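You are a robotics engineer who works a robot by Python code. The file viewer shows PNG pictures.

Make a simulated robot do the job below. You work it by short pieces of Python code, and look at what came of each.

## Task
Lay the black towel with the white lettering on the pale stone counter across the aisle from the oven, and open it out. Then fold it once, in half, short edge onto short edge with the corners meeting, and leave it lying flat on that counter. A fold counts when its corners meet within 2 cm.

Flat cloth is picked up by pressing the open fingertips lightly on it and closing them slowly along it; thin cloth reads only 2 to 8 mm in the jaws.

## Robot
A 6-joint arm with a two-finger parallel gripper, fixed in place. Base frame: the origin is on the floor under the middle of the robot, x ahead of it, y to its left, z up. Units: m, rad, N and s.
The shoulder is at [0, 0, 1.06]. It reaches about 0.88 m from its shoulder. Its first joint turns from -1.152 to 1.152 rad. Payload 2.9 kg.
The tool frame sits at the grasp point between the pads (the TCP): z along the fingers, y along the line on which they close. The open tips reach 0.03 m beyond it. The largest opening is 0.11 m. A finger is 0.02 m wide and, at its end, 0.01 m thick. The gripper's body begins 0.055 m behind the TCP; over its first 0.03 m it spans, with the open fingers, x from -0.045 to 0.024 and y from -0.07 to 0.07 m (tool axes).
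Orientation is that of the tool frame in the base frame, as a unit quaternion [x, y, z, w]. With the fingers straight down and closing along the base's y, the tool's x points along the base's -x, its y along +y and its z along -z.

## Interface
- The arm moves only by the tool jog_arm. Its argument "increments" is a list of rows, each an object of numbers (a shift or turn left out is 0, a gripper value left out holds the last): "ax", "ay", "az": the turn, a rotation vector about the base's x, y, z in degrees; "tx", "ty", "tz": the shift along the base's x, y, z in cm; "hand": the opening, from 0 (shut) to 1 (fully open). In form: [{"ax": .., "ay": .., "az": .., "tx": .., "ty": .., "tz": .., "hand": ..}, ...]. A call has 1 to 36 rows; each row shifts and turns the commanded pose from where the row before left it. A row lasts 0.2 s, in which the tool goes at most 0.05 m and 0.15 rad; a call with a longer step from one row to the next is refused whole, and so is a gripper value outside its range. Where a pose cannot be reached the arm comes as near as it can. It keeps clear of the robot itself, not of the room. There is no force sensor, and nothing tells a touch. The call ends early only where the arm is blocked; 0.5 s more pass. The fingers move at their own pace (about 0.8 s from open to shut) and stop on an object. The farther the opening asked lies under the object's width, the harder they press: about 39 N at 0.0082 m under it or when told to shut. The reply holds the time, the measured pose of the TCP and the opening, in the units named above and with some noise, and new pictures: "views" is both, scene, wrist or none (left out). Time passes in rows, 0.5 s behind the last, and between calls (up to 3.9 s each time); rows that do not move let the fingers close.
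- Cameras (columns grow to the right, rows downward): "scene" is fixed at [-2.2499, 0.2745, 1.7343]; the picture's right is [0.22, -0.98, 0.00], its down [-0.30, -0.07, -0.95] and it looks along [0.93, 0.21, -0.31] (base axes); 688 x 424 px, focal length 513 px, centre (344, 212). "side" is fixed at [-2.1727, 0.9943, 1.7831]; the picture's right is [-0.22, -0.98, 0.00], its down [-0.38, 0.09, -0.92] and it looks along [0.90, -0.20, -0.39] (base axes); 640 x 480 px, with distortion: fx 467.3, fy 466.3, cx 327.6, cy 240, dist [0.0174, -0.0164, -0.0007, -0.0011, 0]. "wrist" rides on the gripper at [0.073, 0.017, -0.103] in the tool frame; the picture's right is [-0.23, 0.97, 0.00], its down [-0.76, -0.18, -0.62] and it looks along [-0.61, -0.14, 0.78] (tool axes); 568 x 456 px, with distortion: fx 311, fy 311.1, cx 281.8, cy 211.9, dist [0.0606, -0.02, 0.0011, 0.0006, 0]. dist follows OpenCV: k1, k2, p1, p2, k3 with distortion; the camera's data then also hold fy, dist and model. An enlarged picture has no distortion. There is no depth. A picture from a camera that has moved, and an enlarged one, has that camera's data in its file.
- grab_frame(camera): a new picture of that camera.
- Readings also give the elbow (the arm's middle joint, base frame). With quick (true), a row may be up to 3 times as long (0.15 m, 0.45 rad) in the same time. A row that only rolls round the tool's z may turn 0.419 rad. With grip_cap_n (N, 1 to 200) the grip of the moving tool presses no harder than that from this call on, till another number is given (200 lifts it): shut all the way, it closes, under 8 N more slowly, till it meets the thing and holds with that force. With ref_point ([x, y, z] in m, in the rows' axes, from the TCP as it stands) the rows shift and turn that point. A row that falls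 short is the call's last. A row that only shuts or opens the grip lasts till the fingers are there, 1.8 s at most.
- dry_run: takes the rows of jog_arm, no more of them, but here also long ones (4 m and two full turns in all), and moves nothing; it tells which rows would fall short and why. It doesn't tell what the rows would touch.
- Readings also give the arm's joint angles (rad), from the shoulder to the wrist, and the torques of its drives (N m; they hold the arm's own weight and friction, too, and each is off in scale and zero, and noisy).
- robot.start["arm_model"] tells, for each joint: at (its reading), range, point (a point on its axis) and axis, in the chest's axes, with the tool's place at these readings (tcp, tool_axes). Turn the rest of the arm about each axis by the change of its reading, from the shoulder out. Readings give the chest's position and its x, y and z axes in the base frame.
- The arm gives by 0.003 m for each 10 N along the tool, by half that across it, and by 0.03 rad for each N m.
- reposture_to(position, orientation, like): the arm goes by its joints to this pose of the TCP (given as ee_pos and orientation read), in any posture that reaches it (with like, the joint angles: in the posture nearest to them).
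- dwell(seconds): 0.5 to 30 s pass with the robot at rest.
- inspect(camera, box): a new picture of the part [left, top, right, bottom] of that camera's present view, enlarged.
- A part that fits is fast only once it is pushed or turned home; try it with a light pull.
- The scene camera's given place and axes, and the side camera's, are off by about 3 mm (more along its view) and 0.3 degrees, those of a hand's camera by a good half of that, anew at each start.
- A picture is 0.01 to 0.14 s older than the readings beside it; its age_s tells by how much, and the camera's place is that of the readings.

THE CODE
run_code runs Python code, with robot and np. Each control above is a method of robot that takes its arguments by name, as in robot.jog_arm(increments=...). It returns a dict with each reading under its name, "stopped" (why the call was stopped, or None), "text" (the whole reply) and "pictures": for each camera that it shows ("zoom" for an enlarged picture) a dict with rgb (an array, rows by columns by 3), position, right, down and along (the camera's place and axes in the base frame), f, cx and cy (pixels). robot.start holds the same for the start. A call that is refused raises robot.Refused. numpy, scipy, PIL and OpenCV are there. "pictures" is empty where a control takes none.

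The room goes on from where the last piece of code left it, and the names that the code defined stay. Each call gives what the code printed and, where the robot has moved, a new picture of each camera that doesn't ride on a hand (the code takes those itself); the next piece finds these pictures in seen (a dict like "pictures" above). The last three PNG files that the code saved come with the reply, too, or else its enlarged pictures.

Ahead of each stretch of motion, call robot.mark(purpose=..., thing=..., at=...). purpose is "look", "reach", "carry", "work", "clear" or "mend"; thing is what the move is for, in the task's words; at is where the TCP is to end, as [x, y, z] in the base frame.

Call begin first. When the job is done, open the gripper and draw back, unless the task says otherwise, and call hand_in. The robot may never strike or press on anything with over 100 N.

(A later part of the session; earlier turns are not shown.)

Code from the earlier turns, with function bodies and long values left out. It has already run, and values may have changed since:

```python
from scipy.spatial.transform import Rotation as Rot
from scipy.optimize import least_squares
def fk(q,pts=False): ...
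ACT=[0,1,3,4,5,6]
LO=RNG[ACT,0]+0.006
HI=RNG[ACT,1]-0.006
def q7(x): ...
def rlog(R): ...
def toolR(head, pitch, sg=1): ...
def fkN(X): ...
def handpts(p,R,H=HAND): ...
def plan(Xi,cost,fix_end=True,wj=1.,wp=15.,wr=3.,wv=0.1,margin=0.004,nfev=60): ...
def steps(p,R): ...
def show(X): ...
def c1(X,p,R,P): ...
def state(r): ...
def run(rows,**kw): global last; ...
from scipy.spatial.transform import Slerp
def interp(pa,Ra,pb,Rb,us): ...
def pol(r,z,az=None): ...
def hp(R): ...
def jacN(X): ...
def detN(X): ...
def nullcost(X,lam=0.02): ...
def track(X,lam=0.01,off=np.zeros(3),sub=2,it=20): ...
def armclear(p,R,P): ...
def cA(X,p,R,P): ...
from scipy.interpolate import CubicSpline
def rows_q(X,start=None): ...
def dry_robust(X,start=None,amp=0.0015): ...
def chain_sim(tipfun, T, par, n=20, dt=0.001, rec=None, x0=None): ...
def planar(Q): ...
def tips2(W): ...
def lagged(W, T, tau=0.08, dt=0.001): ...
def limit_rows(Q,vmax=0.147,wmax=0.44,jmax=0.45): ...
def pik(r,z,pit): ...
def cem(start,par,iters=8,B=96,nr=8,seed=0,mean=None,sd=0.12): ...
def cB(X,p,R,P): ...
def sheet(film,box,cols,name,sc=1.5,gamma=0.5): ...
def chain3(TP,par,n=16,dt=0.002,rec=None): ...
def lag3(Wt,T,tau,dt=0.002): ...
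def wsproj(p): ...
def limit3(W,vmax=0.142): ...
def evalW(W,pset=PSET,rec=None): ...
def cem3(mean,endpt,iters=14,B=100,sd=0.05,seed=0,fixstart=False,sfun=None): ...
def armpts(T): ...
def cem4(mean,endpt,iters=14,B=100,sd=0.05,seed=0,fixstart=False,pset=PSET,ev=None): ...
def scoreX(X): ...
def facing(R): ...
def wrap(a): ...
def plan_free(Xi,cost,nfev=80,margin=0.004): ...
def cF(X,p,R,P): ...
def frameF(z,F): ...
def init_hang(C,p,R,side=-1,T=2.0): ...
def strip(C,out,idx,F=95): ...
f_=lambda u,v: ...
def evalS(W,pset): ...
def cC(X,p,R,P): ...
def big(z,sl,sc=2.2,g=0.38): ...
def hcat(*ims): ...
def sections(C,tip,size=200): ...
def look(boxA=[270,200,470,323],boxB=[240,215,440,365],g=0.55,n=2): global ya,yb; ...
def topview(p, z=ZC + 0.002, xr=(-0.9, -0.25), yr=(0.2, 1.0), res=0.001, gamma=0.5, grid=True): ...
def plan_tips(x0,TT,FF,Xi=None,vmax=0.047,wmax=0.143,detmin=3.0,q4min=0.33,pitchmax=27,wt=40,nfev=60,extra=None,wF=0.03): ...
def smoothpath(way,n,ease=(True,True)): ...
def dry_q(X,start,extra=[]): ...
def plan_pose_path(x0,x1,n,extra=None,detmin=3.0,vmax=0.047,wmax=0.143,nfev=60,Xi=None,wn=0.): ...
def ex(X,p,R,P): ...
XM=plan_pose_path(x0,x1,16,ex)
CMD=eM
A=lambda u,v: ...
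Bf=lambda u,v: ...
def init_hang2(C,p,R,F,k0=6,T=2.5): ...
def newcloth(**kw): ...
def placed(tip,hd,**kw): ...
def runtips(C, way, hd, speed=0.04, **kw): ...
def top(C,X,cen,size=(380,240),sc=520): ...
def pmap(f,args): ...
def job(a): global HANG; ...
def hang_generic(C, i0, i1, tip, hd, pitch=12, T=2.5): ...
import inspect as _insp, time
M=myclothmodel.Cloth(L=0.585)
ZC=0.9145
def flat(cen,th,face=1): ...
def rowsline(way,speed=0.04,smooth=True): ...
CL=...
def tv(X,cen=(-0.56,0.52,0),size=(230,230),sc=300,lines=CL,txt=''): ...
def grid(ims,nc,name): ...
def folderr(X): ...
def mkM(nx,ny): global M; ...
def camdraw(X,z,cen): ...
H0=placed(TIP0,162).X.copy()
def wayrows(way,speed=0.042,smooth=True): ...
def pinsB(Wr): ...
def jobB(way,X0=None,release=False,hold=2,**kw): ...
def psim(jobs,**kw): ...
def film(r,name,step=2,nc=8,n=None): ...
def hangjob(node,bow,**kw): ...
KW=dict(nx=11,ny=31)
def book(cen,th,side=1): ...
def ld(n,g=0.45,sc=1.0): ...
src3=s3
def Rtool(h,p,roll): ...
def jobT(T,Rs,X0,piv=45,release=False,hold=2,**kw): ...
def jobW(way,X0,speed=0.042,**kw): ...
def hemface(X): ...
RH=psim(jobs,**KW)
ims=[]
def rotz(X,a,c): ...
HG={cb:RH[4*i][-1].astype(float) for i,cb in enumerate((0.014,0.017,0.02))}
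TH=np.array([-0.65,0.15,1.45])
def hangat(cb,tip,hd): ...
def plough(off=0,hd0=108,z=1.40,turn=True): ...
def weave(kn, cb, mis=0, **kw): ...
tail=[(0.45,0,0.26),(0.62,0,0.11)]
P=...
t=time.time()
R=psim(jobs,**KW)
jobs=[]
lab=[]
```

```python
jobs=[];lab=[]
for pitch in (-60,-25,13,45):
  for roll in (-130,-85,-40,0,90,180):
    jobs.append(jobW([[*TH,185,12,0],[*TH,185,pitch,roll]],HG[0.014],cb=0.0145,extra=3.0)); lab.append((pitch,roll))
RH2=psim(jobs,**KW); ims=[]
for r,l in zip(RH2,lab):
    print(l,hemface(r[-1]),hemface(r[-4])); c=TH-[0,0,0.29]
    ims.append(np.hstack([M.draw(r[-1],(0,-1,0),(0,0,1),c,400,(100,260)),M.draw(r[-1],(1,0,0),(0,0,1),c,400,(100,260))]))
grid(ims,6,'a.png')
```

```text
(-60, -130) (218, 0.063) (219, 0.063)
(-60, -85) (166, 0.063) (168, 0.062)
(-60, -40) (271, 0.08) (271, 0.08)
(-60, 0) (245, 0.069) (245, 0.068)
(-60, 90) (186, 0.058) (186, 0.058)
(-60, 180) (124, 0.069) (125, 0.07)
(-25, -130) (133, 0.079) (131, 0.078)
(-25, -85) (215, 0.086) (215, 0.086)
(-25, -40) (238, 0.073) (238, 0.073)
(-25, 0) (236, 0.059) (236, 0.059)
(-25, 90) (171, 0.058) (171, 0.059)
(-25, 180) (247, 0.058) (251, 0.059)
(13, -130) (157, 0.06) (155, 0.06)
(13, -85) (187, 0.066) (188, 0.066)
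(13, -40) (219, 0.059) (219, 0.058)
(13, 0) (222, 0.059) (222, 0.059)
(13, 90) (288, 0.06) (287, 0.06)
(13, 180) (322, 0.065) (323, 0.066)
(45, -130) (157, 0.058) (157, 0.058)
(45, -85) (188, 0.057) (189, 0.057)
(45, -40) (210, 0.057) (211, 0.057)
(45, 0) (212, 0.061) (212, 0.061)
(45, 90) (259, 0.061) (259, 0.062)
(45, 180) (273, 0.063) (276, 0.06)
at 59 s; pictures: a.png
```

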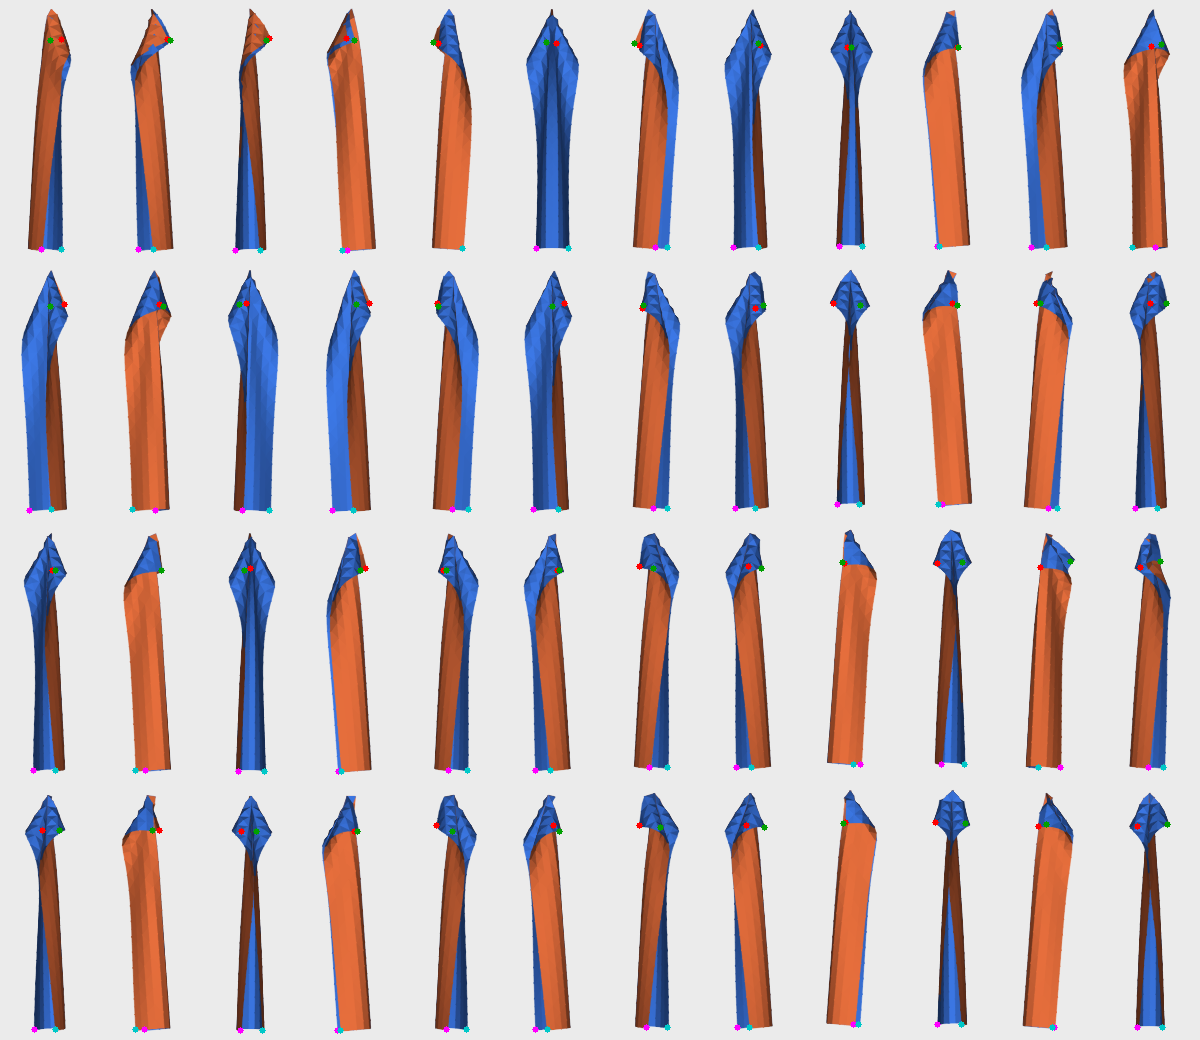

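```python
HP={(-60,-40):(RH2[2][-1].astype(float),271),(-25,-85):(RH2[7][-1].astype(float),215),(13,0):(RH2[15][-1].astype(float),222),(-60,0):(RH2[3][-1].astype(float),245)}
jobs=[];lab=[]
for key in ((-60,-40),(13,0)):
  Xh,fc=HP[key]
  for mis in (0,25):
    for h in (0.05,0.10,0.15,0.20,0.26,0.34,0.45):
        hd=185+(90+mis-fc); p=np.array([-0.6,0.19,ZC+h])
        way=[[*p,hd,*key],[-0.6,0.32,ZC+h,hd,*key],[-0.6,0.58,ZC+min(h,0.3),hd,*key],[-0.6,0.87,ZC+0.11,hd,*key]]
        jobs.append(jobW(way,rotz(Xh,hd-185,TH)-TH+p,cb=0.0145,release=True)); lab.append(f'{key[0]} m{mis} h{h}')
t=time.time(); R=psim(jobs,**KW); print(time.time()-t)
grid([tv(r[-1],cen=(-0.6,0.56,0),lines=CL[:1],size=(170,230),sc=290,txt=l+' %.2f'%M.cover(r[-1])) for r,l in zip(R,lab)],7,'b.png')
```

```text
42.03156280517578
at 59 s; pictures: b.png
```

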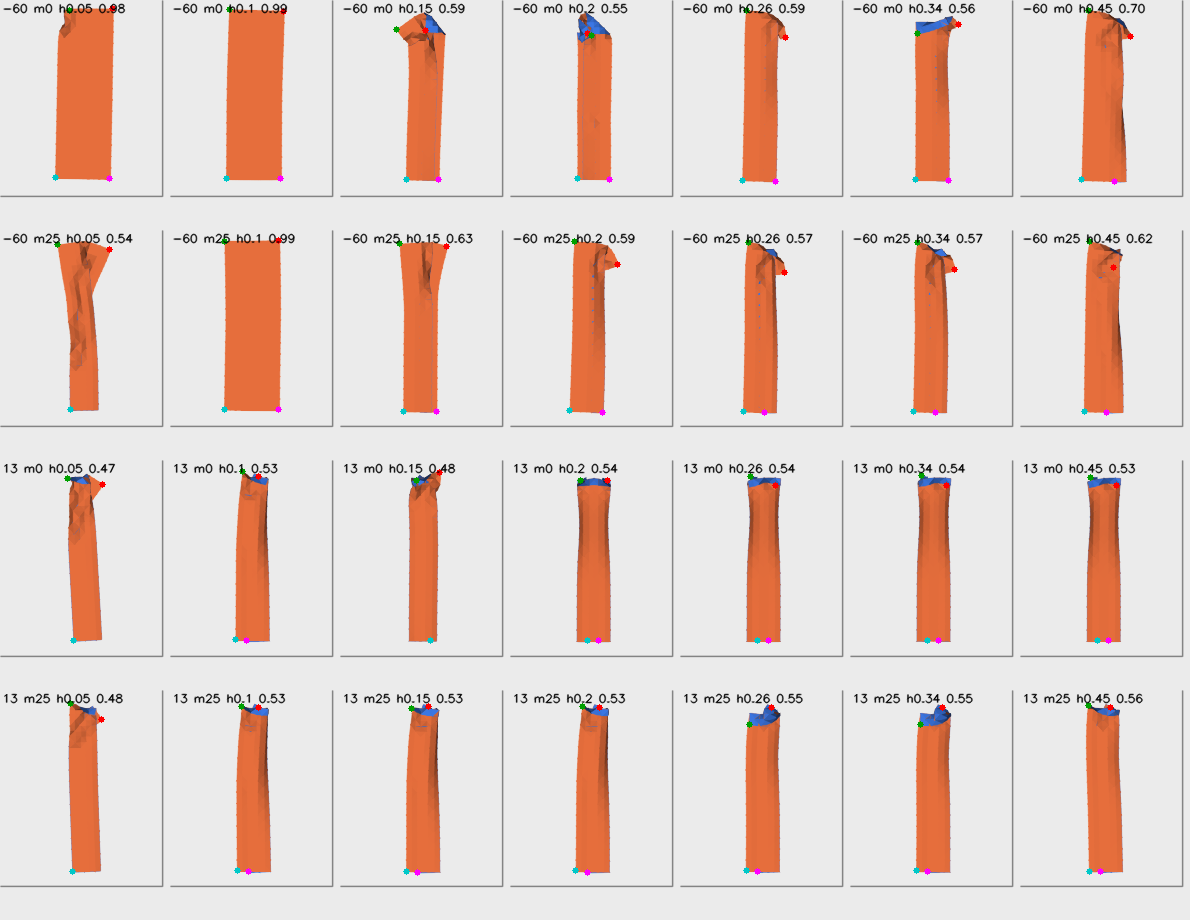

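```python
x0=np.array(XM[-1]); print(x0, ACT)
o=fkN(x0[None]); print([np.shape(a) for a in o]); print(o[0],CMD[0]); print(detN(x0[None]))
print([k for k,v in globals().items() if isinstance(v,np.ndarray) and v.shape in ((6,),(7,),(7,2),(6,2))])
r_=dry_q(np.array([x0,x0+0.01]),CMD); print(r_ if not isinstance(r_,dict) else r_['text'])
rr_,e_=rows_q(np.array([x0,x0+0.01]),CMD); print(rr_)
print(fk(q7(x0),pts=True))
import dis
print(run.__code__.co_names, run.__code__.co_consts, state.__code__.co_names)
```

```text
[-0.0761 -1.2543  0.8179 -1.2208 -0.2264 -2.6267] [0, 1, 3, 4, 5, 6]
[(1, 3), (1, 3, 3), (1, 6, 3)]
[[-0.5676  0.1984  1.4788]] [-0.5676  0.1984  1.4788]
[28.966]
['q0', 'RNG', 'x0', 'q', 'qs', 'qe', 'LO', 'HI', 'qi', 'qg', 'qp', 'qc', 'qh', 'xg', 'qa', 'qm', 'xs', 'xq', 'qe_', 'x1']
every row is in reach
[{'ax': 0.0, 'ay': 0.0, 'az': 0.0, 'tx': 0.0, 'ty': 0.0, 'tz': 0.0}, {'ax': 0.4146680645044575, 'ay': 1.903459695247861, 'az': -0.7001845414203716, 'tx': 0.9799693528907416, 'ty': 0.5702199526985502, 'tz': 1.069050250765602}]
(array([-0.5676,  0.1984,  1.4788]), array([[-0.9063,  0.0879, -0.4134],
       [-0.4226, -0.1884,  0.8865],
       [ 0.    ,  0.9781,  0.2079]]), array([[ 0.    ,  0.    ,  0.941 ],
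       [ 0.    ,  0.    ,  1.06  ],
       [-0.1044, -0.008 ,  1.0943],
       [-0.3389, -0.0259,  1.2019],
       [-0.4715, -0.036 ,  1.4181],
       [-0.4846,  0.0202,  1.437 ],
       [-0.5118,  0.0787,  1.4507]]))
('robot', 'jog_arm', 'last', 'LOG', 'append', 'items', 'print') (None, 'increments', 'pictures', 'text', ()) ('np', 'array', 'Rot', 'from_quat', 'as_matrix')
at 59 s; pictures: scene, side
```

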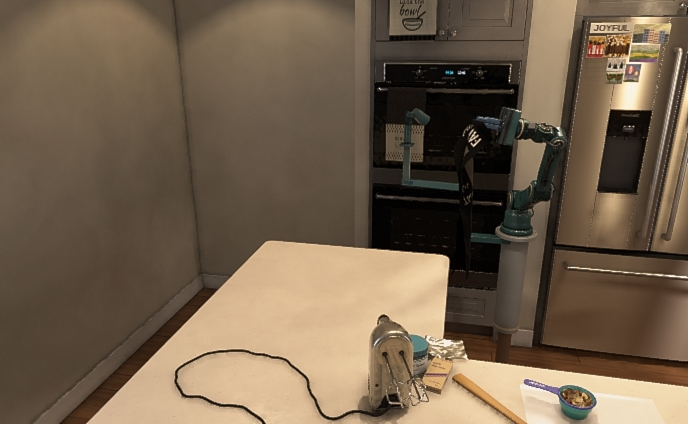

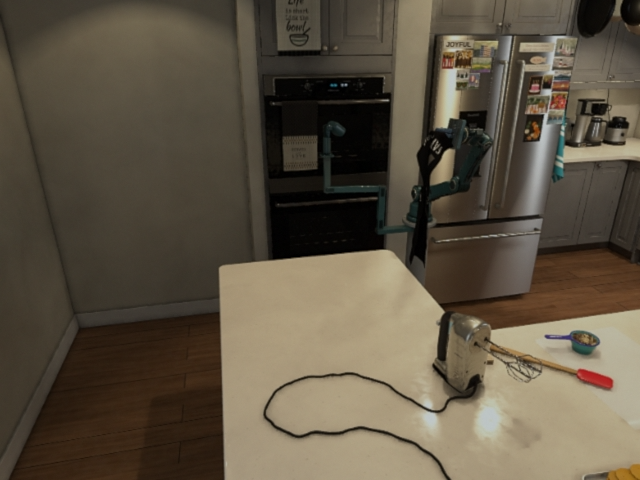

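```python
print(LO,HI)
LO6=np.array([-1.110,-1.460,0.042,-1.44,-1.99,-2.98]); HI6=np.array([1.110,2.0,2.5,1.44,1.99,2.98])
def tipsN(X):
    P,R_,_=fkN(np.atleast_2d(X)); return P+0.03*R_[:,:,2],R_
def dirv(h,p): h,p=np.radians(h),np.radians(p); return np.stack([np.cos(h)*np.cos(p),np.sin(h)*np.cos(p),np.sin(p)+0*h],-1)
def solve1(tip,ocost,xi,wt=30,wreg=0.01):
    def f(x):
        T,R_=tipsN(x); return np.r_[wt*(T[0]-tip),ocost(R_[0]),wreg*(x-xi),3*(x[1]-LO6[1])*max(0,0.3-x[2])]
    return least_squares(f,np.clip(xi,LO6+1e-4,HI6-1e-4),bounds=(LO6,HI6)).x
def dvec(R_,piv): return R_@np.array([np.sin(np.radians(piv)),0,np.cos(np.radians(piv))])
def desc(x,piv=45):
    T,R_=tipsN(x); T,R_=T[0],R_[0]; a=lambda v: (int(round(np.degrees(np.arctan2(v[1],v[0]))%360)),int(round(np.degrees(np.arcsin(v[2])))))
    return f"tip {T.round(3)} h {T[2]-ZC:.3f} z{a(R_[:,2])} n{a(R_[:,1])} d{a(dvec(R_,piv))} q{x.round(2)} det {detN(x[None])[0]:.1f}"
oc=lambda n,d,piv=45,wd=1.0: (lambda R_: np.r_[R_[:,1]-dirv(*n),wd*(dvec(R_,piv)-dirv(*d))])
print('L4')
xi=np.array([1.1,-1.45,0.3,-0.3,-1.0,-2.7])
for tip,n,d in (((-0.25,0.70,ZC+0.11),(185,15),(185,-75)),((-0.36,0.68,ZC+0.11),(190,-10),(10,-80)),((-0.5,0.60,ZC+0.10),(205,-30),(25,-60)),((-0.66,0.50,ZC+0.09),(210,-30),(30,-60)),((-0.82,0.37,ZC+0.115),(215,-30),(35,-60))):
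    xi=solve1(np.array(tip),oc(n,d),xi); print(desc(xi))
print('L3 spine')
xi=np.array([0.3,-1.45,0.3,0.5,-1.0,-2.7])
for tip,n,d in (((-0.68,0.2,ZC+0.11),(265,15),(265,-75)),((-0.68,0.33,ZC+0.11),(265,20),(265,-70)),((-0.6,0.5,ZC+0.10),(250,30),(250,-60)),((-0.41,0.79,ZC+0.115),(245,30),(245,-60))):
    xi=solve1(np.array(tip),oc(n,d),xi); print(desc(xi))
print('L3 open')
xi=np.array([0.3,-1.45,0.3,-0.5,-1.0,-0.5])
for tip,n,d in (((-0.68,0.2,ZC+0.11),(85,15),(85,-75)),((-0.68,0.33,ZC+0.11),(80,-10),(260,-80)),((-0.6,0.5,ZC+0.10),(70,-30),(250,-60)),((-0.41,0.79,ZC+0.115),(65,-30),(245,-60))):
    xi=solve1(np.array(tip),oc(n,d),xi); print(desc(xi))
```

```text
[-1.111  -1.4601  0.0409 -1.4601 -2.0011 -2.996 ] [1.111  2.0535 2.5596 1.4601 2.0011 2.996 ]
L4
tip [-0.254  0.703  1.024] h 0.110 z(94, -62) n(154, 15) d(209, -64) q[ 1.11 -1.33  0.04 -0.79 -1.31 -2.98] det 4.5
tip [-0.36   0.681  1.025] h 0.110 z(118, -61) n(205, 2) d(289, -73) q[ 1.1  -1.46  0.3   0.11 -1.48 -2.98] det 0.6
tip [-0.499  0.599  1.015] h 0.101 z(136, -58) n(232, -4) d(339, -76) q[ 0.94 -1.46  0.26  0.44 -1.37 -2.98] det 3.4
tip [-0.658  0.499  1.005] h 0.090 z(147, -48) n(233, 4) d(270, -85) q[ 0.68 -1.46  0.13  0.15 -1.08 -2.98] det -1.0
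tip [-0.8    0.362  1.038] h 0.124 z(154, -29) n(239, 9) d(176, -72) q[ 0.41 -1.46  0.04 -0.05 -0.65 -2.98] det -7.2
L3 spine
tip [-0.681  0.201  1.025] h 0.110 z(203, -55) n(268, 17) d(308, -68) q[ 0.52 -1.38  0.14  1.44 -1.09 -2.02] det 10.4
tip [-0.68   0.33   1.025] h 0.110 z(194, -42) n(265, 20) d(266, -70) q[ 0.72 -1.46  0.18  1.23 -0.86 -2.3 ] det 8.8
tip [-0.6    0.5    1.014] h 0.100 z(180, -35) n(247, 29) d(238, -61) q[ 0.97 -1.46  0.05  1.07 -0.69 -2.34] det 0.2
tip [-0.406  0.777  1.035] h 0.121 z(120, -29) n(200, 17) d(160, -68) q[ 1.11 -1.46  0.04  0.08 -0.66 -2.78] det -7.1
L3 open
tip [-0.676  0.199  1.023] h 0.109 z(146, -76) n(80, 6) d(167, -32) q[ 0.29 -1.41  0.27  0.36 -1.78  0.21] det -0.0
tip [-0.676  0.328  1.023] h 0.109 z(154, -67) n(87, 10) d(173, -23) q[ 0.45 -1.39  0.18  0.01 -1.52 -0.43] det 0.0
tip [-0.596  0.497  1.013] h 0.099 z(145, -60) n(84, 15) d(169, -19) q[ 0.73 -1.4   0.12  0.27 -1.35 -0.41] det 0.2
tip [-0.404  0.775  1.032] h 0.117 z(120, -30) n(65, 44) d(155, 0) q[ 1.11 -1.46  0.04  0.07 -0.68 -0.93] det -7.0
at 59 s; pictures: none, as the robot has not moved
```

```python
s4=src3.replace("tb=[b for b,j in enumerate(jobs) if 'tw' in j]","tp=[(b,p) for b,j in enumerate(jobs) for p in j.get('tw',())];tb=[b for b,p in tp]")
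s4=s4.replace("t0=np.array([jobs[b]['tw'][0]*B+b for b in tb]);t1_=np.array([jobs[b]['tw'][1]*B+b for b in tb])","t0=np.array([p[0]*B+b for b,p in tp]);t1_=np.array([p[1]*B+b for b,p in tp]);w1=np.array([p[2] for b,p in tp])")
s4=s4.replace("Vf[:,t0]-=e;Vf[:,t1_]+=e","Vf[:,t0]-=e*(2-w1);Vf[:,t1_]+=e*w1")
ns={}; exec(s4,ns); sim=ns['sim']; src4=s4
def jobT(T,Rs,X0,piv=45,release=False,hold=2,**kw):
    T=np.array(list(T)+[T[-1]]*hold); Rs=np.array(list(Rs)+[Rs[-1]]*hold); c=M.nx//2
    o=T-0.008*Rs[:,:,2]; tw=[(M.I[0,c-1],M.I[0,c+1],1)]
    if piv is None: pin=[M.I[0,c]]; K=(o-0.004*Rs[:,:,2])[:,None]; tw+=[(M.I[1,c],M.I[0,c],0)]
    else: d=dvec(Rs,piv); pin=[M.I[0,c],M.I[1,c]]; K=np.stack([o-0.006*d,o+(M.hy-0.006)*d],1)
    j=dict(X0=X0,pin=pin,K=K,tw=tw,Nn=Rs[:,:,1],shear=0.12,extra=1.4 if release else 0.4,T=T); j.update(kw)
    if release: j['rel']=len(T)
    return j
def jpath(keys,vmax=0.044,wmax=0.135,qmax=0.17):
    """smooth joint path through key postures, timed by row limits"""
    from scipy.interpolate import PchipInterpolator
    keys=np.array(keys); T,R_=tipsN(keys)
    s=np.r_[0,np.cumsum(np.maximum(np.linalg.norm(np.diff(T,axis=0),axis=1)/vmax,np.abs(np.diff(keys,axis=0)).max(1)/qmax))+1e-6*np.arange(1,len(keys))]
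    D=PchipInterpolator(s,keys)(np.linspace(0,s[-1],400)); P,R_,_=fkN(D)
    c=np.maximum.reduce([np.linalg.norm(np.diff(P,axis=0),axis=1)/vmax,Rot.from_matrix(R_[1:]@R_[:-1].transpose(0,2,1)).magnitude()/wmax,np.abs(np.diff(D,axis=0)).max(1)/qmax])
    c=np.r_[0,np.cumsum(c)]; n=int(np.ceil(c[-1])); u=np.linspace(0,c[-1],n+1)
    return np.stack([np.interp(u,c,D[:,a]) for a in range(6)],1)
def chain(xi,specs,**kw):
    out=[]
    for tip,n,d in specs: xi=solve1(np.array(tip),oc(n,d,**kw),xi); out.append(xi)
    return out
def jobX(X,X0,**kw): T,R_=tipsN(X); return jobT(T,R_,X0,**kw)
# start each model run from a settled hang at the pre-edge posture
def prehang(xk,piv,cb):
    T,R_=tipsN(xk); T,R_=T[0],R_[0]; d=dvec(R_,45); n=R_[:,1]
    hd=np.degrees(np.arctan2(R_[1,2],R_[0,2])); Ra=Rtool(hd,12,0)
    Rs=Slerp([0,1],Rot.from_matrix([Ra,R_]))(np.linspace(0,1,14)).as_matrix()
    return jobT([T+[0,0,1]]*14,Rs,rotz(HG[0.014],hd-185,TH)-TH+T+[0,0,1],piv=piv,cb=cb,extra=2.5)
fam={}
for h in (0.08,0.11):
    fam['L4',h]=chain(np.array([1.1,-1.45,0.3,-0.3,-1.0,-2.7]),(((-0.24,0.70,ZC+h),(180,20),(180,-70)),((-0.36,0.68,ZC+h),(190,0),(10,-85)),((-0.5,0.62,ZC+0.10),(205,-10),(25,-80)),((-0.66,0.51,ZC+0.10),(210,-10),(30,-80)),((-0.80,0.39,ZC+0.12),(215,0),(35,-80))))
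    fam['L3s',h]=chain(np.array([0.3,-1.45,0.3,0.5,-1.0,-2.7]),(((-0.70,0.19,ZC+h),(268,15),(268,-75)),((-0.69,0.33,ZC+h),(265,20),(265,-70)),((-0.6,0.52,ZC+0.10),(245,25),(245,-65)),((-0.41,0.78,ZC+0.12),(245,30),(245,-60))))
    fam['L3o',h]=chain(np.array([0.3,-1.45,0.3,-0.5,-1.0,-0.5]),(((-0.68,0.19,ZC+h),(85,20),(85,-70)),((-0.68,0.33,ZC+h),(80,0),(260,-85)),((-0.6,0.52,ZC+0.10),(70,-10),(250,-80)),((-0.41,0.78,ZC+0.12),(65,-10),(245,-80))),piv=0)
var=[(45,0.0145),(None,0.0145),(45,0.017),(None,0.017)]
pj=[prehang(v[0],p,cb) for k,v in fam.items() for p,cb in var]; RP=psim(pj,**KW)
jobs=[];lab=[];i=0
for k,v in fam.items():
    X=jpath(v); print(k,len(X),desc(v[0]))
    for p,cb in var:
        Xh=RP[i][-1].astype(float)-[0,0,1]; i+=1
        jobs.append(jobX(X,Xh,piv=p,cb=cb,release=True)); lab.append(f'{k[0]} {k[1]} p{p} {cb} f{hemface(Xh)[0]}')
R=psim(jobs,**KW)
grid([tv(r[-1],size=(280,200),sc=270,txt=l+' %.2f'%M.cover(r[-1])) for r,l in zip(R,lab)],4,'b.png')
```

```text
('L4', 0.08) 20 tip [-0.243  0.703  0.995] h 0.080 z(89, -63) n(149, 14) d(208, -64) q[ 1.11 -1.38  0.04 -0.86 -1.29 -2.98] det 5.1
('L3s', 0.08) 16 tip [-0.701  0.19   0.995] h 0.080 z(205, -53) n(271, 17) d(306, -69) q[ 0.5  -1.46  0.19  1.36 -1.05 -2.14] det 11.2
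('L3o', 0.08) 21 tip [-0.679  0.19   0.994] h 0.080 z(129, -63) n(85, 20) d(165, -25) q[ 0.08 -1.37  0.04 -1.32 -1.22 -1.41] det 9.0
('L4', 0.11) 20 tip [-0.243  0.703  1.025] h 0.110 z(91, -61) n(149, 16) d(203, -64) q[ 1.11 -1.33  0.04 -0.87 -1.3  -2.98] det 5.3
('L3s', 0.11) 16 tip [-0.7    0.19   1.025] h 0.110 z(201, -51) n(270, 16) d(301, -71) q[ 0.5  -1.46  0.29  1.44 -1.07 -2.01] det 14.3
('L3o', 0.11) 21 tip [-0.679  0.19   1.024] h 0.109 z(132, -61) n(85, 21) d(166, -23) q[ 0.08 -1.33  0.06 -1.36 -1.22 -1.46] det 9.5
at 59 s; pictures: b.png
```

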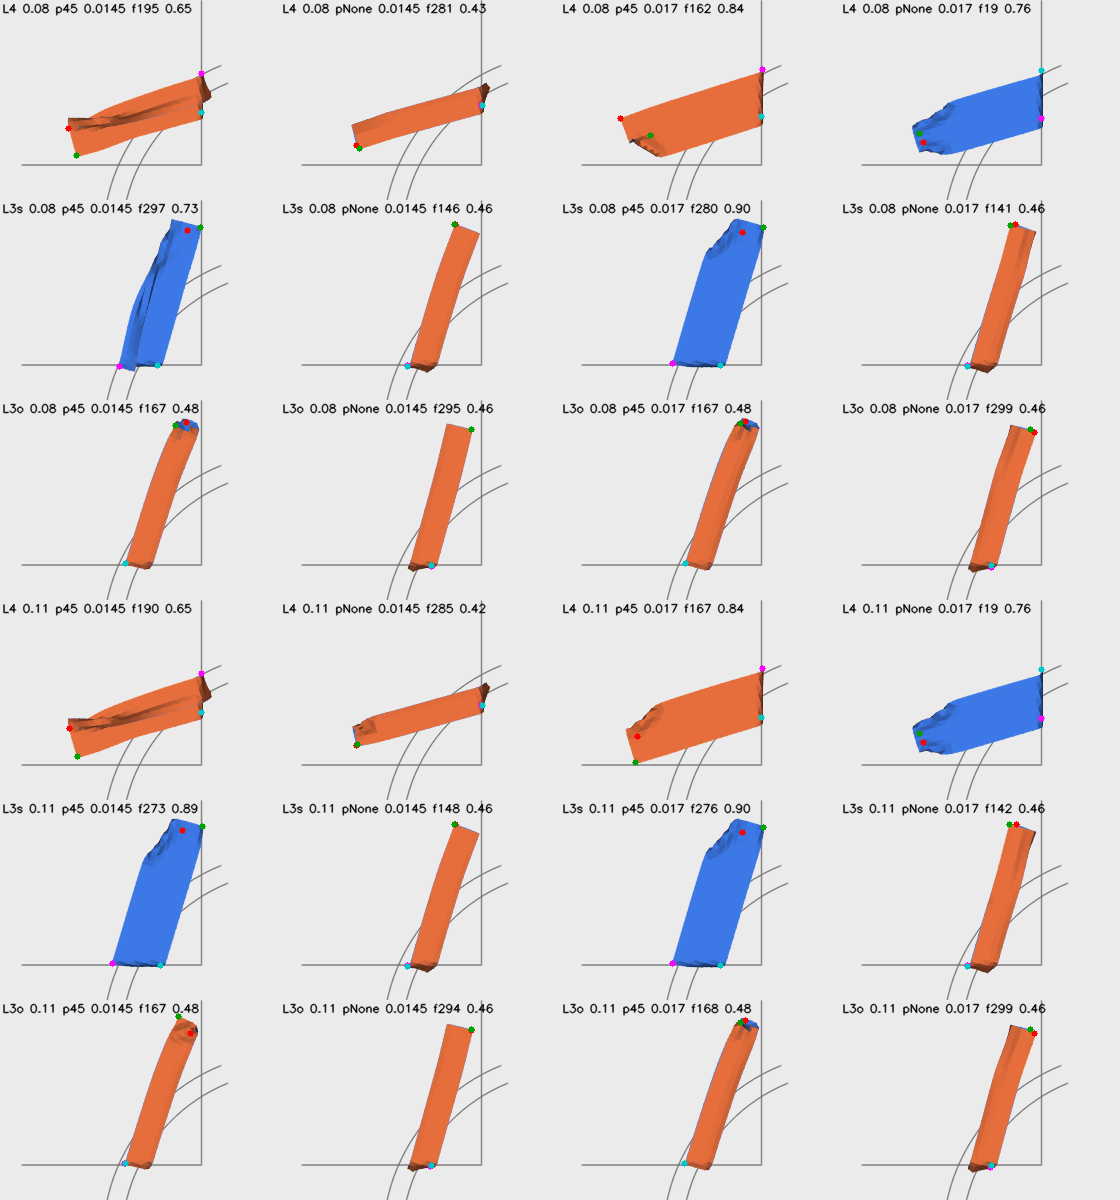

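```python
xk=fam['L3s',0.11][0]; Tk,Rk=tipsN(xk); Tk,Rk=Tk[0],Rk[0]
Xh=RP[16][-1].astype(float)-[0,0,1]; print(hemface(Xh))
jobs=[];lab=[]
for mis in (-30,-15,0,15,30):
    for h in (0.06,0.10,0.14,0.18,0.24,0.32,0.42,0.5):
        p=np.array([-0.6,0.17,ZC+h]); a=mis-3
        T=wayrows([[*p,0],[-0.6,0.32,ZC+h,0],[-0.6,0.58,ZC+min(h,0.3),0],[-0.6,0.87,ZC+0.11,0]])[:,:3]
        Rz=Rot.from_euler('z',a,degrees=True).as_matrix()
        jobs.append(jobT(T,[Rz@Rk]*len(T),rotz(Xh,a,Tk)-Tk+p,cb=0.0145,release=True)); lab.append(f'm{mis} h{h}')
t=time.time(); R=psim(jobs,**KW); print(time.time()-t)
grid([tv(r[-1],cen=(-0.6,0.56,0),lines=CL[:1],size=(150,210),sc=280,txt=l+' %.2f'%M.cover(r[-1])) for r,l in zip(R,lab)],8,'b.png')
```

```text
(273, 0.081)
39.39232063293457
at 59 s; pictures: b.png
```

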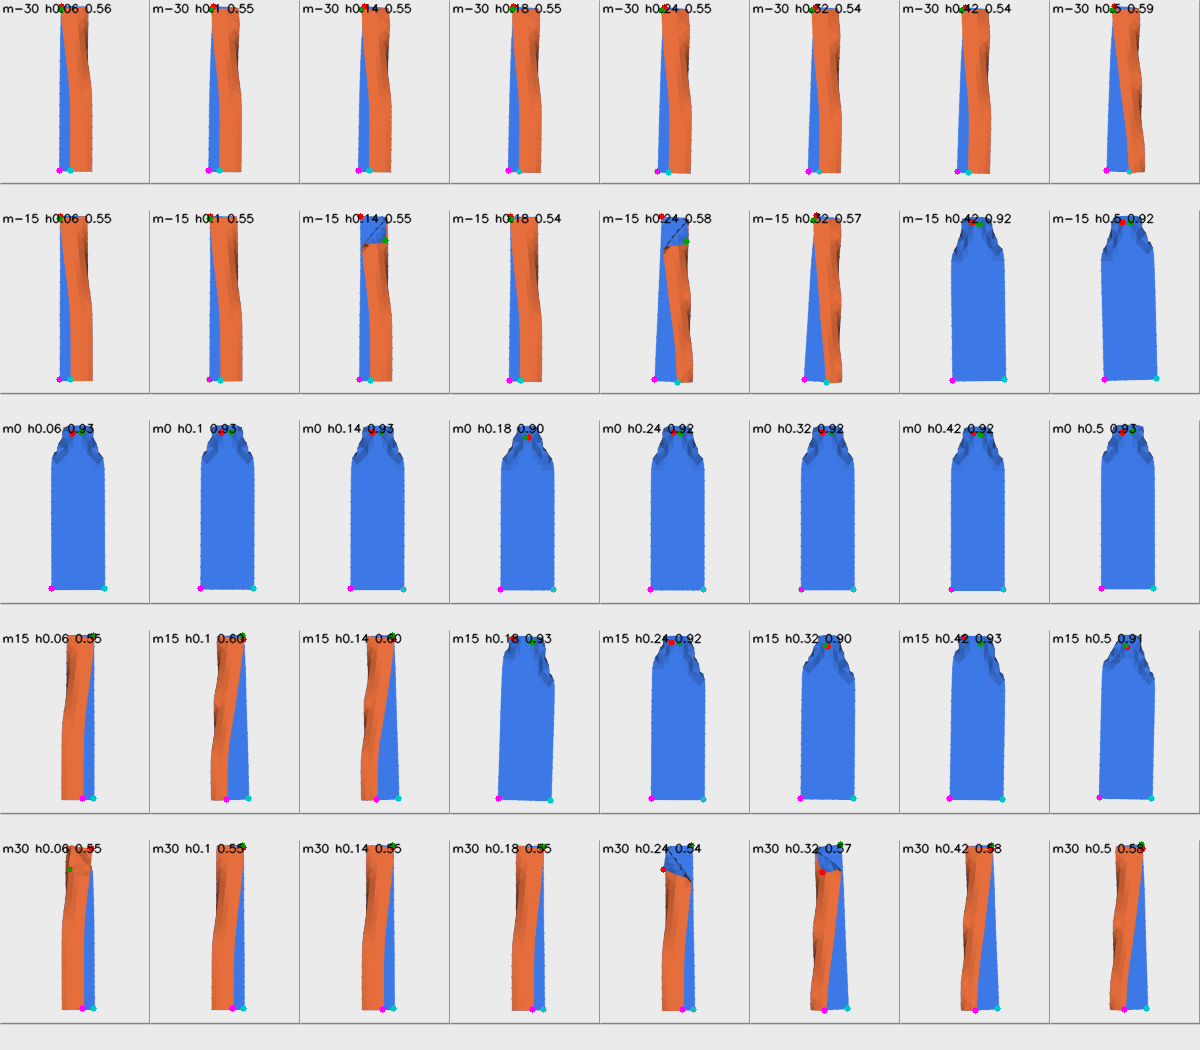

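```python
j0=jobs[2*8+4]; Xe=R[2*8+4][len(j0['T'])].astype(float); pe=j0['T'][-1]; Re=Rot.from_euler('z',-3,degrees=True).as_matrix()@Rk
film(R[2*8+4],'a.png',2)
def endjob(way,X0=Xe,speed=0.042,**kw):
    Wr=wayrows([[0,0,0.11,0]]+way,speed); T=np.c_[pe[0]-Wr[:,1],pe[1]+Wr[:,0],ZC+Wr[:,2]]
    Rs=[Rot.from_euler('x',a,degrees=True).as_matrix()@Re for a in Wr[:,3]]
    return jobT(T,Rs,X0,release=True,inf=1,**kw)
E={'plain':[[0.01,0,0.11,0]],
   'tilt back40':[[0.01,0,0.11,-40]],
   'tilt fwd50':[[0.01,0,0.11,50]],
   'down-up':[[0.03,0,0.02,0],[0.02,0,0.11,0]],
   'back.1 low':[[-0.10,0,0.02,0],[-0.05,0,0.05,0],[0.01,0,0.11,0]],
   'back.2 low':[[-0.1,0,0.10,0],[-0.2,0,0.02,0],[-0.1,0,0.06,0],[0.01,0,0.11,0]],
   'peel.2':[[-0.1,0,0.11,0],[-0.2,0,0.08,20],[-0.1,0,0.1,0],[0.01,0,0.11,0]],
   'peel.3':[[-0.15,0,0.11,0],[-0.3,0,0.05,30],[-0.15,0,0.1,0],[0.01,0,0.11,0]],
   'peel.4':[[-0.2,0,0.12,0],[-0.4,0,0.03,30],[-0.2,0,0.1,0],[0.01,0,0.11,0]],
   'up.2 back.25':[[-0.08,0,0.22,0],[-0.18,0,0.15,0],[-0.25,0,0.03,20],[-0.12,0,0.08,0],[0.01,0,0.11,0]],
   'wiggle':[[0.0,0.08,0.04,0],[0.0,-0.08,0.04,0],[0.01,0,0.11,0]],
   'peel.55':[[-0.25,0,0.13,0],[-0.55,0,0.02,30],[-0.25,0,0.1,0],[0.01,0,0.11,0]]}
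jobs2=[];lab=[]
for cb,mu in ((0.0145,0.5),(0.017,0.5),(0.017,0.9)):
    for k,v in E.items(): jobs2.append(endjob(v,cb=cb,mu=mu,mucc=mu)); lab.append(k)
R2=psim(jobs2,**KW)
grid([tv(r[-1],cen=(-0.6,0.6,0),lines=(),size=(115,210),sc=280,txt=l+' %.2f'%M.cover(r[-1])) for r,l in zip(R2,lab)],12,'b.png')
```

```text
at 59 s; pictures: a.png, b.png
```

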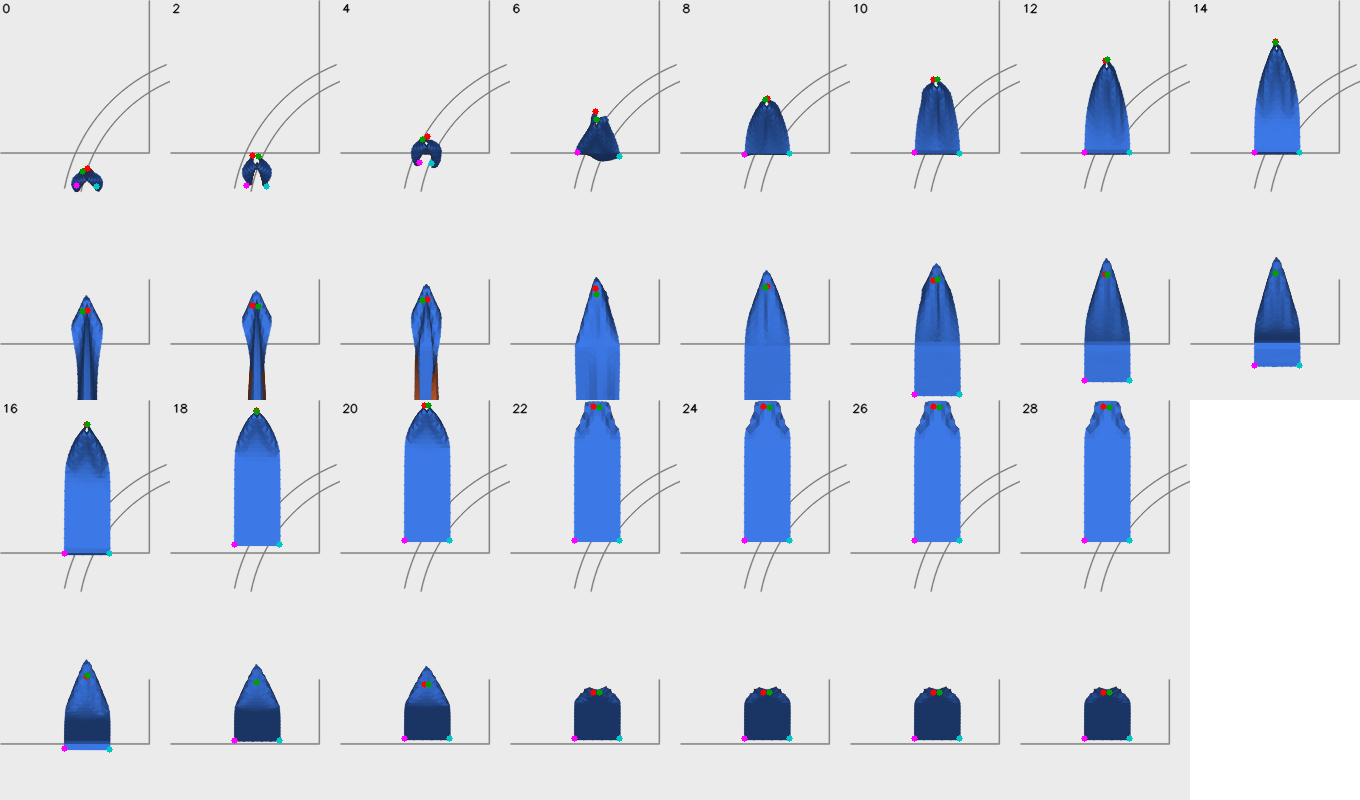

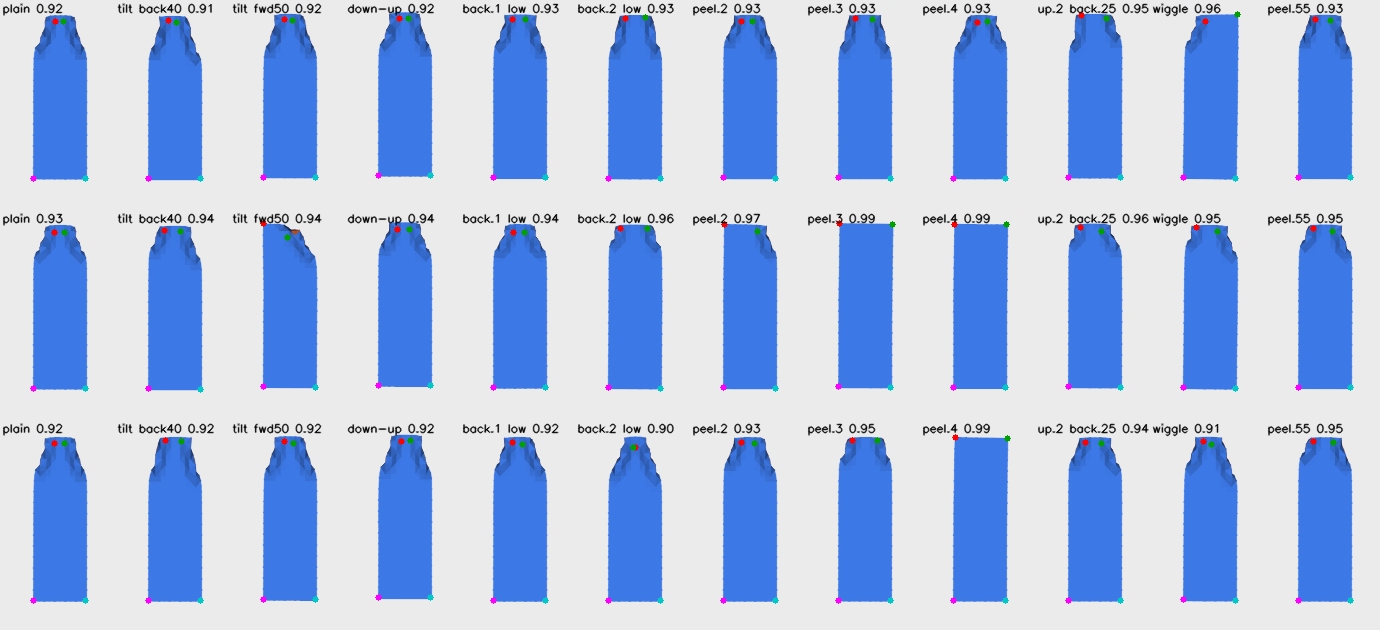

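```python
def ease(X,n0=2,n1=2):
    """retime a joint path with gentle start and stop"""
    n=len(X)-1; v=np.ones(n+ (n0+n1)//2+1)
    for i in range(n0): v[i]=(i+1)/(n0+1)
    for i in range(n1): v[-1-i]=(i+1)/(n1+1)
    u=np.r_[0,np.cumsum(v)]; u*=n/u[-1]
    return CubicSpline(np.arange(n+1),X)(u)
def refine(X,TT,wt=25,w2=3.0,fix_end=True):
    """pull the tips of a joint path onto TT while keeping it smooth"""
    n=len(X); lo=np.tile(LO6,n-2); hi=np.tile(HI6,n-2)
    from scipy.sparse import lil_matrix
    def f(v):
        Y=np.r_[X[:1],v.reshape(-1,6),X[-1:]]; T,_=tipsN(Y)
        return np.c_[wt*(T-TT)[1:-1],w2*np.diff(Y-X,2,axis=0),0.15*(Y-X)[1:-1],(3*(Y[:,1]-LO6[1])*np.maximum(0,0.3-Y[:,2]))[1:-1]].ravel()
    S=lil_matrix((16*(n-2),6*(n-2)))
    for i in range(n-2): S[16*i:16*i+16,6*max(0,i-1):6*min(n-2,i+2)]=1
    v=least_squares(f,np.clip(X[1:-1].ravel(),lo+1e-5,hi-1e-5),bounds=(lo,hi),jac_sparsity=S,max_nfev=80).x
    return np.r_[X[:1],v.reshape(-1,6),X[-1:]]
def chk(X):
    P,R_,_=fkN(X); return 'rows %d step %.3f rot %.3f dq %.2f det %.1f..%.1f'%(len(X)-1,np.linalg.norm(np.diff(P,axis=0),axis=1).max(),Rot.from_matrix(R_[1:]@R_[:-1].transpose(0,2,1)).magnitude().max(),np.abs(np.diff(X,axis=0)).max(),detN(X).min(),detN(X).max())
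xk0=solve1(np.array([-0.69,0.16,ZC+0.22]),oc((272,20),(272,-70)),np.array([0.45,-1.4,0.4,1.2,-1.0,-2.2])); print(desc(xk0))
xm=solve1(np.array([-0.64,0.15,1.33]),lambda R_: np.r_[R_[:,2]-dirv(158,-14),0.5*(R_[:,1]-dirv(200,55))],(x0+xk0)/2); print(desc(xm))
X=ease(jpath([x0,xm,xk0],qmax=0.16))
print(chk(X)); [print(desc(x)) for x in X[::3]]
print(dry_q(X,CMD))
XA=X
jobs=[jobX(X,H0,piv=p,cb=cb,extra=2.5) for p,cb in ((45,0.0145),(45,0.017),(None,0.0145),(30,0.0145))]
RA=psim(jobs,**KW); print([hemface(r[-1]) for r in RA]); film(RA[0],'a.png',3)
```

```text
tip [-0.691  0.16   1.135] h 0.220 z(203, -45) n(272, 20) d(283, -70) q[ 0.5  -1.24  0.13  1.44 -0.98 -1.95] det 8.8
tip [-0.64  0.15  1.33] h 0.416 z(153, -17) n(210, 60) d(201, -30) q[ 0.23 -1.46  1.27  1.08 -1.83 -0.87] det -9.0
rows 32 step 0.030 rot 0.132 dq 0.15 det -10.0..30.7
tip [-0.58   0.225  1.485] h 0.571 z(115, 12) n(295, 78) d(161, 8) q[-0.08 -1.25  0.82 -1.22 -0.23 -2.63] det 29.0
tip [-0.616  0.2    1.499] h 0.584 z(126, 15) n(332, 74) d(173, 15) q[-0.07 -1.28  0.87 -1.08 -0.39 -2.44] det 30.6
tip [-0.663  0.143  1.512] h 0.597 z(146, 17) n(5, 68) d(193, 21) q[-0.05 -1.32  0.97 -0.82 -0.66 -2.13] det 29.0
tip [-0.692  0.066  1.498] h 0.583 z(167, 13) n(38, 70) d(213, 20) q[-0.03 -1.37  1.07 -0.46 -0.99 -1.76] det 19.5
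tip [-0.692  0.014  1.436] h 0.521 z(179, -1) n(95, 77) d(223, 8) q[ 0.02 -1.42  1.18 -0.01 -1.35 -1.35] det 3.7
tip [-0.674  0.036  1.368] h 0.453 z(173, -15) n(162, 75) d(219, -9) q[ 0.08 -1.45  1.24  0.46 -1.64 -1.06] det -7.1
tip [-0.65   0.113  1.333] h 0.419 z(158, -19) n(200, 65) d(207, -25) q[ 0.18 -1.46  1.27  0.92 -1.81 -0.88] det -10.0
tip [-0.655  0.178  1.314] h 0.399 z(153, -20) n(220, 48) d(200, -40) q[ 0.29 -1.44  1.15  1.21 -1.75 -0.97] det -3.6
tip [-0.689  0.192  1.265] h 0.351 z(160, -29) n(231, 31) d(210, -58) q[ 0.35 -1.39  0.89  1.32 -1.57 -1.21] det 7.0
tip [-0.705  0.188  1.205] h 0.290 z(173, -39) n(246, 20) d(237, -70) q[ 0.41 -1.33  0.59  1.39 -1.35 -1.49] det 14.4
tip [-0.698  0.17   1.149] h 0.234 z(194, -45) n(265, 18) d(276, -71) q[ 0.47 -1.26  0.25  1.43 -1.08 -1.82] det 12.5
every row is in reach
[(275, 0.082), (275, 0.115), (129, 0.063), (264, 0.082)]
at 59 s; pictures: scene, side, a.png
```

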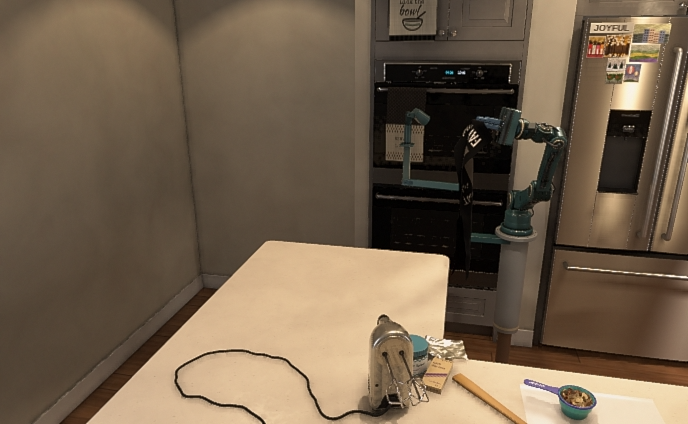

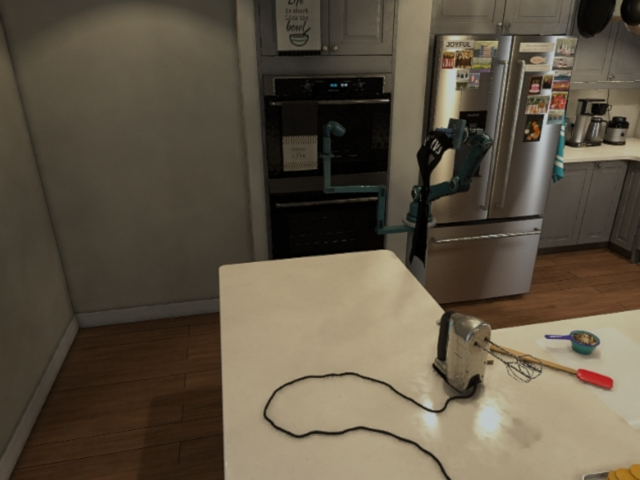

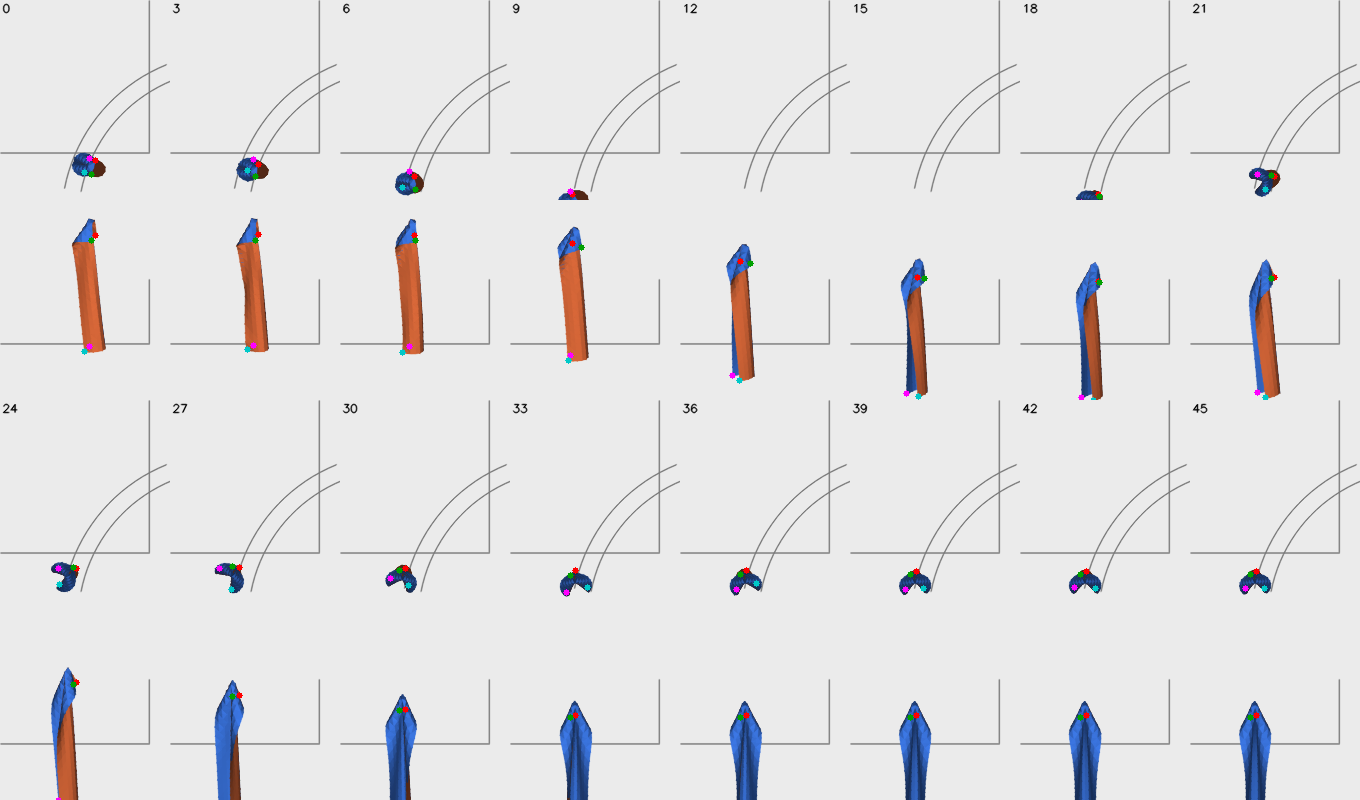

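```python
from scipy.sparse import lil_matrix
def optpath(Xi,cost,w2=4.0,w1=0.5,fix_end=False,nfev=100):
    """cost(Y,T,R) -> (n,m) residuals, each row depending on its own posture only"""
    n=len(Xi); x0_=Xi[:1]; free=n-1-(1 if fix_end else 0)
    def full(v): return np.r_[x0_,v.reshape(-1,6),Xi[-1:]] if fix_end else np.r_[x0_,v.reshape(-1,6)]
    def f(v):
        Y=full(v); T,R_=tipsN(Y); Yp=np.r_[Y[:1],Y,Y[-1:]]
        return np.c_[cost(Y,T,R_),w2*np.diff(Yp,2,axis=0),w1*np.diff(Yp,axis=0)[:-1]].ravel()
    v0=np.clip(Xi[1:1+free],LO6+1e-5,HI6-1e-5).ravel(); m=len(f(v0))//n; S=lil_matrix((m*n,6*free))
    for i in range(n): S[m*i:m*i+m,6*max(0,i-2):6*min(free,i+1)]=1
    return full(least_squares(f,v0,bounds=(np.tile(LO6,free),np.tile(HI6,free)),jac_sparsity=S,max_nfev=nfev,x_scale=1.0,tr_solver='lsmr').x)
def sstep(n,a=0.18):
    u=np.linspace(0,1,400); v=np.minimum(np.minimum(u/a,(1-u)/a),1)+0.15; s=np.cumsum(v); s=(s-s[0])/(s[-1]-s[0]); return np.interp(np.linspace(0,1,n),u,s)
def solve2(tip,n,d,xi,q4min=0.36,q5max=1.36,piv=45):
    def f(x):
        T,R_=tipsN(x); return np.r_[30*(T[0]-tip),oc(n,d,piv)(R_[0]),0.01*(x-xi),5*max(0,q4min-x[2]),5*max(0,abs(x[3])-q5max)]
    return least_squares(f,np.clip(xi,LO6+1e-4,HI6-1e-4),bounds=(LO6,HI6)).x
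xk0=solve2(np.array([-0.685,0.16,ZC+0.22]),(272,20),(272,-70),np.array([0.45,-1.4,0.4,1.2,-1.0,-2.2])); print(desc(xk0))
n=23; u=sstep(n)[:,None]; Tk0=tipsN(xk0)[0][0]; T0=tipsN(x0)[0][0]
TT=T0+(Tk0-T0)*u+np.sin(np.pi*u)*np.array([-0.04,-0.05,0.0])
def cA_(Y,T,R_): return np.c_[6*(T-TT),0.1*np.maximum(0,5-detN(Y)),5*np.maximum(0,0.36-Y[:,2])]
XA=optpath(x0+(xk0-x0)*u,cA_,fix_end=True,w2=6,w1=2)
print(chk(XA)); [print(desc(x)) for x in XA[::2]]
print(dry_q(XA,CMD))
jobs=[jobX(XA,H0,piv=p,cb=cb,extra=2.5) for p,cb in ((45,0.0145),(45,0.017),(20,0.0145),(60,0.0145))]
RA=psim(jobs,**KW); print([hemface(r[-1]) for r in RA], [r[:,:,1].max().round(3) for r in RA],[r[:,:,0].min().round(3) for r in RA])
```

```text
tip [-0.695  0.162  1.136] h 0.221 z(164, -54) n(248, 5) d(310, -79) q[ 0.32 -1.28  0.33  1.38 -1.54 -1.65] det 12.0
rows 22 step 0.023 rot 0.163 dq 0.20 det 3.4..31.6
tip [-0.58   0.225  1.485] h 0.571 z(115, 12) n(295, 78) d(161, 8) q[-0.08 -1.25  0.82 -1.22 -0.23 -2.63] det 29.0
tip [-0.599  0.221  1.476] h 0.561 z(122, 11) n(316, 79) d(168, 9) q[-0.06 -1.29  0.9  -1.18 -0.37 -2.58] det 31.0
tip [-0.636  0.209  1.458] h 0.543 z(134, 9) n(335, 80) d(180, 9) q[-0.02 -1.36  1.01 -1.08 -0.62 -2.5 ] det 31.0
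tip [-0.677  0.19   1.432] h 0.518 z(148, 6) n(319, 84) d(194, 4) q[ 0.05 -1.42  1.08 -0.88 -0.9  -2.41] det 25.4
tip [-0.708  0.171  1.4  ] h 0.485 z(160, -1) n(247, 79) d(205, -8) q[ 0.12 -1.46  1.09 -0.58 -1.15 -2.3 ] det 15.5
tip [-0.728  0.159  1.36 ] h 0.446 z(167, -10) n(236, 63) d(211, -25) q[ 0.18 -1.46  1.03 -0.21 -1.31 -2.2 ] det 6.8
tip [-0.743  0.152  1.313] h 0.398 z(169, -20) n(237, 46) d(216, -42) q[ 0.23 -1.45  0.93  0.2  -1.39 -2.09] det 3.5
tip [-0.743  0.149  1.265] h 0.351 z(169, -30) n(239, 31) d(221, -58) q[ 0.26 -1.4   0.79  0.57 -1.46 -1.98] det 3.9
tip [-0.73   0.151  1.221] h 0.307 z(167, -39) n(241, 19) d(231, -71) q[ 0.28 -1.36  0.64  0.87 -1.53 -1.87] det 6.1
tip [-0.716  0.156  1.181] h 0.267 z(164, -47) n(243, 10) d(257, -79) q[ 0.29 -1.32  0.5   1.12 -1.55 -1.78] det 9.0
tip [-0.703  0.16   1.151] h 0.236 z(164, -52) n(246, 6) d(294, -81) q[ 0.31 -1.29  0.39  1.29 -1.55 -1.7 ] det 11.1
tip [-0.695  0.162  1.136] h 0.221 z(164, -54) n(248, 5) d(310, -79) q[ 0.32 -1.28  0.33  1.38 -1.54 -1.65] det 12.0
every row is in reach
[(123, 0.065), (132, 0.093), (226, 0.077), (310, 0.083)] [np.float32(0.279), np.float32(0.283), np.float32(0.285), np.float32(0.279)] [np.float32(-0.81), np.float32(-0.815), np.float32(-0.804), np.float32(-0.808)]
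at 59 s; pictures: scene, side
```

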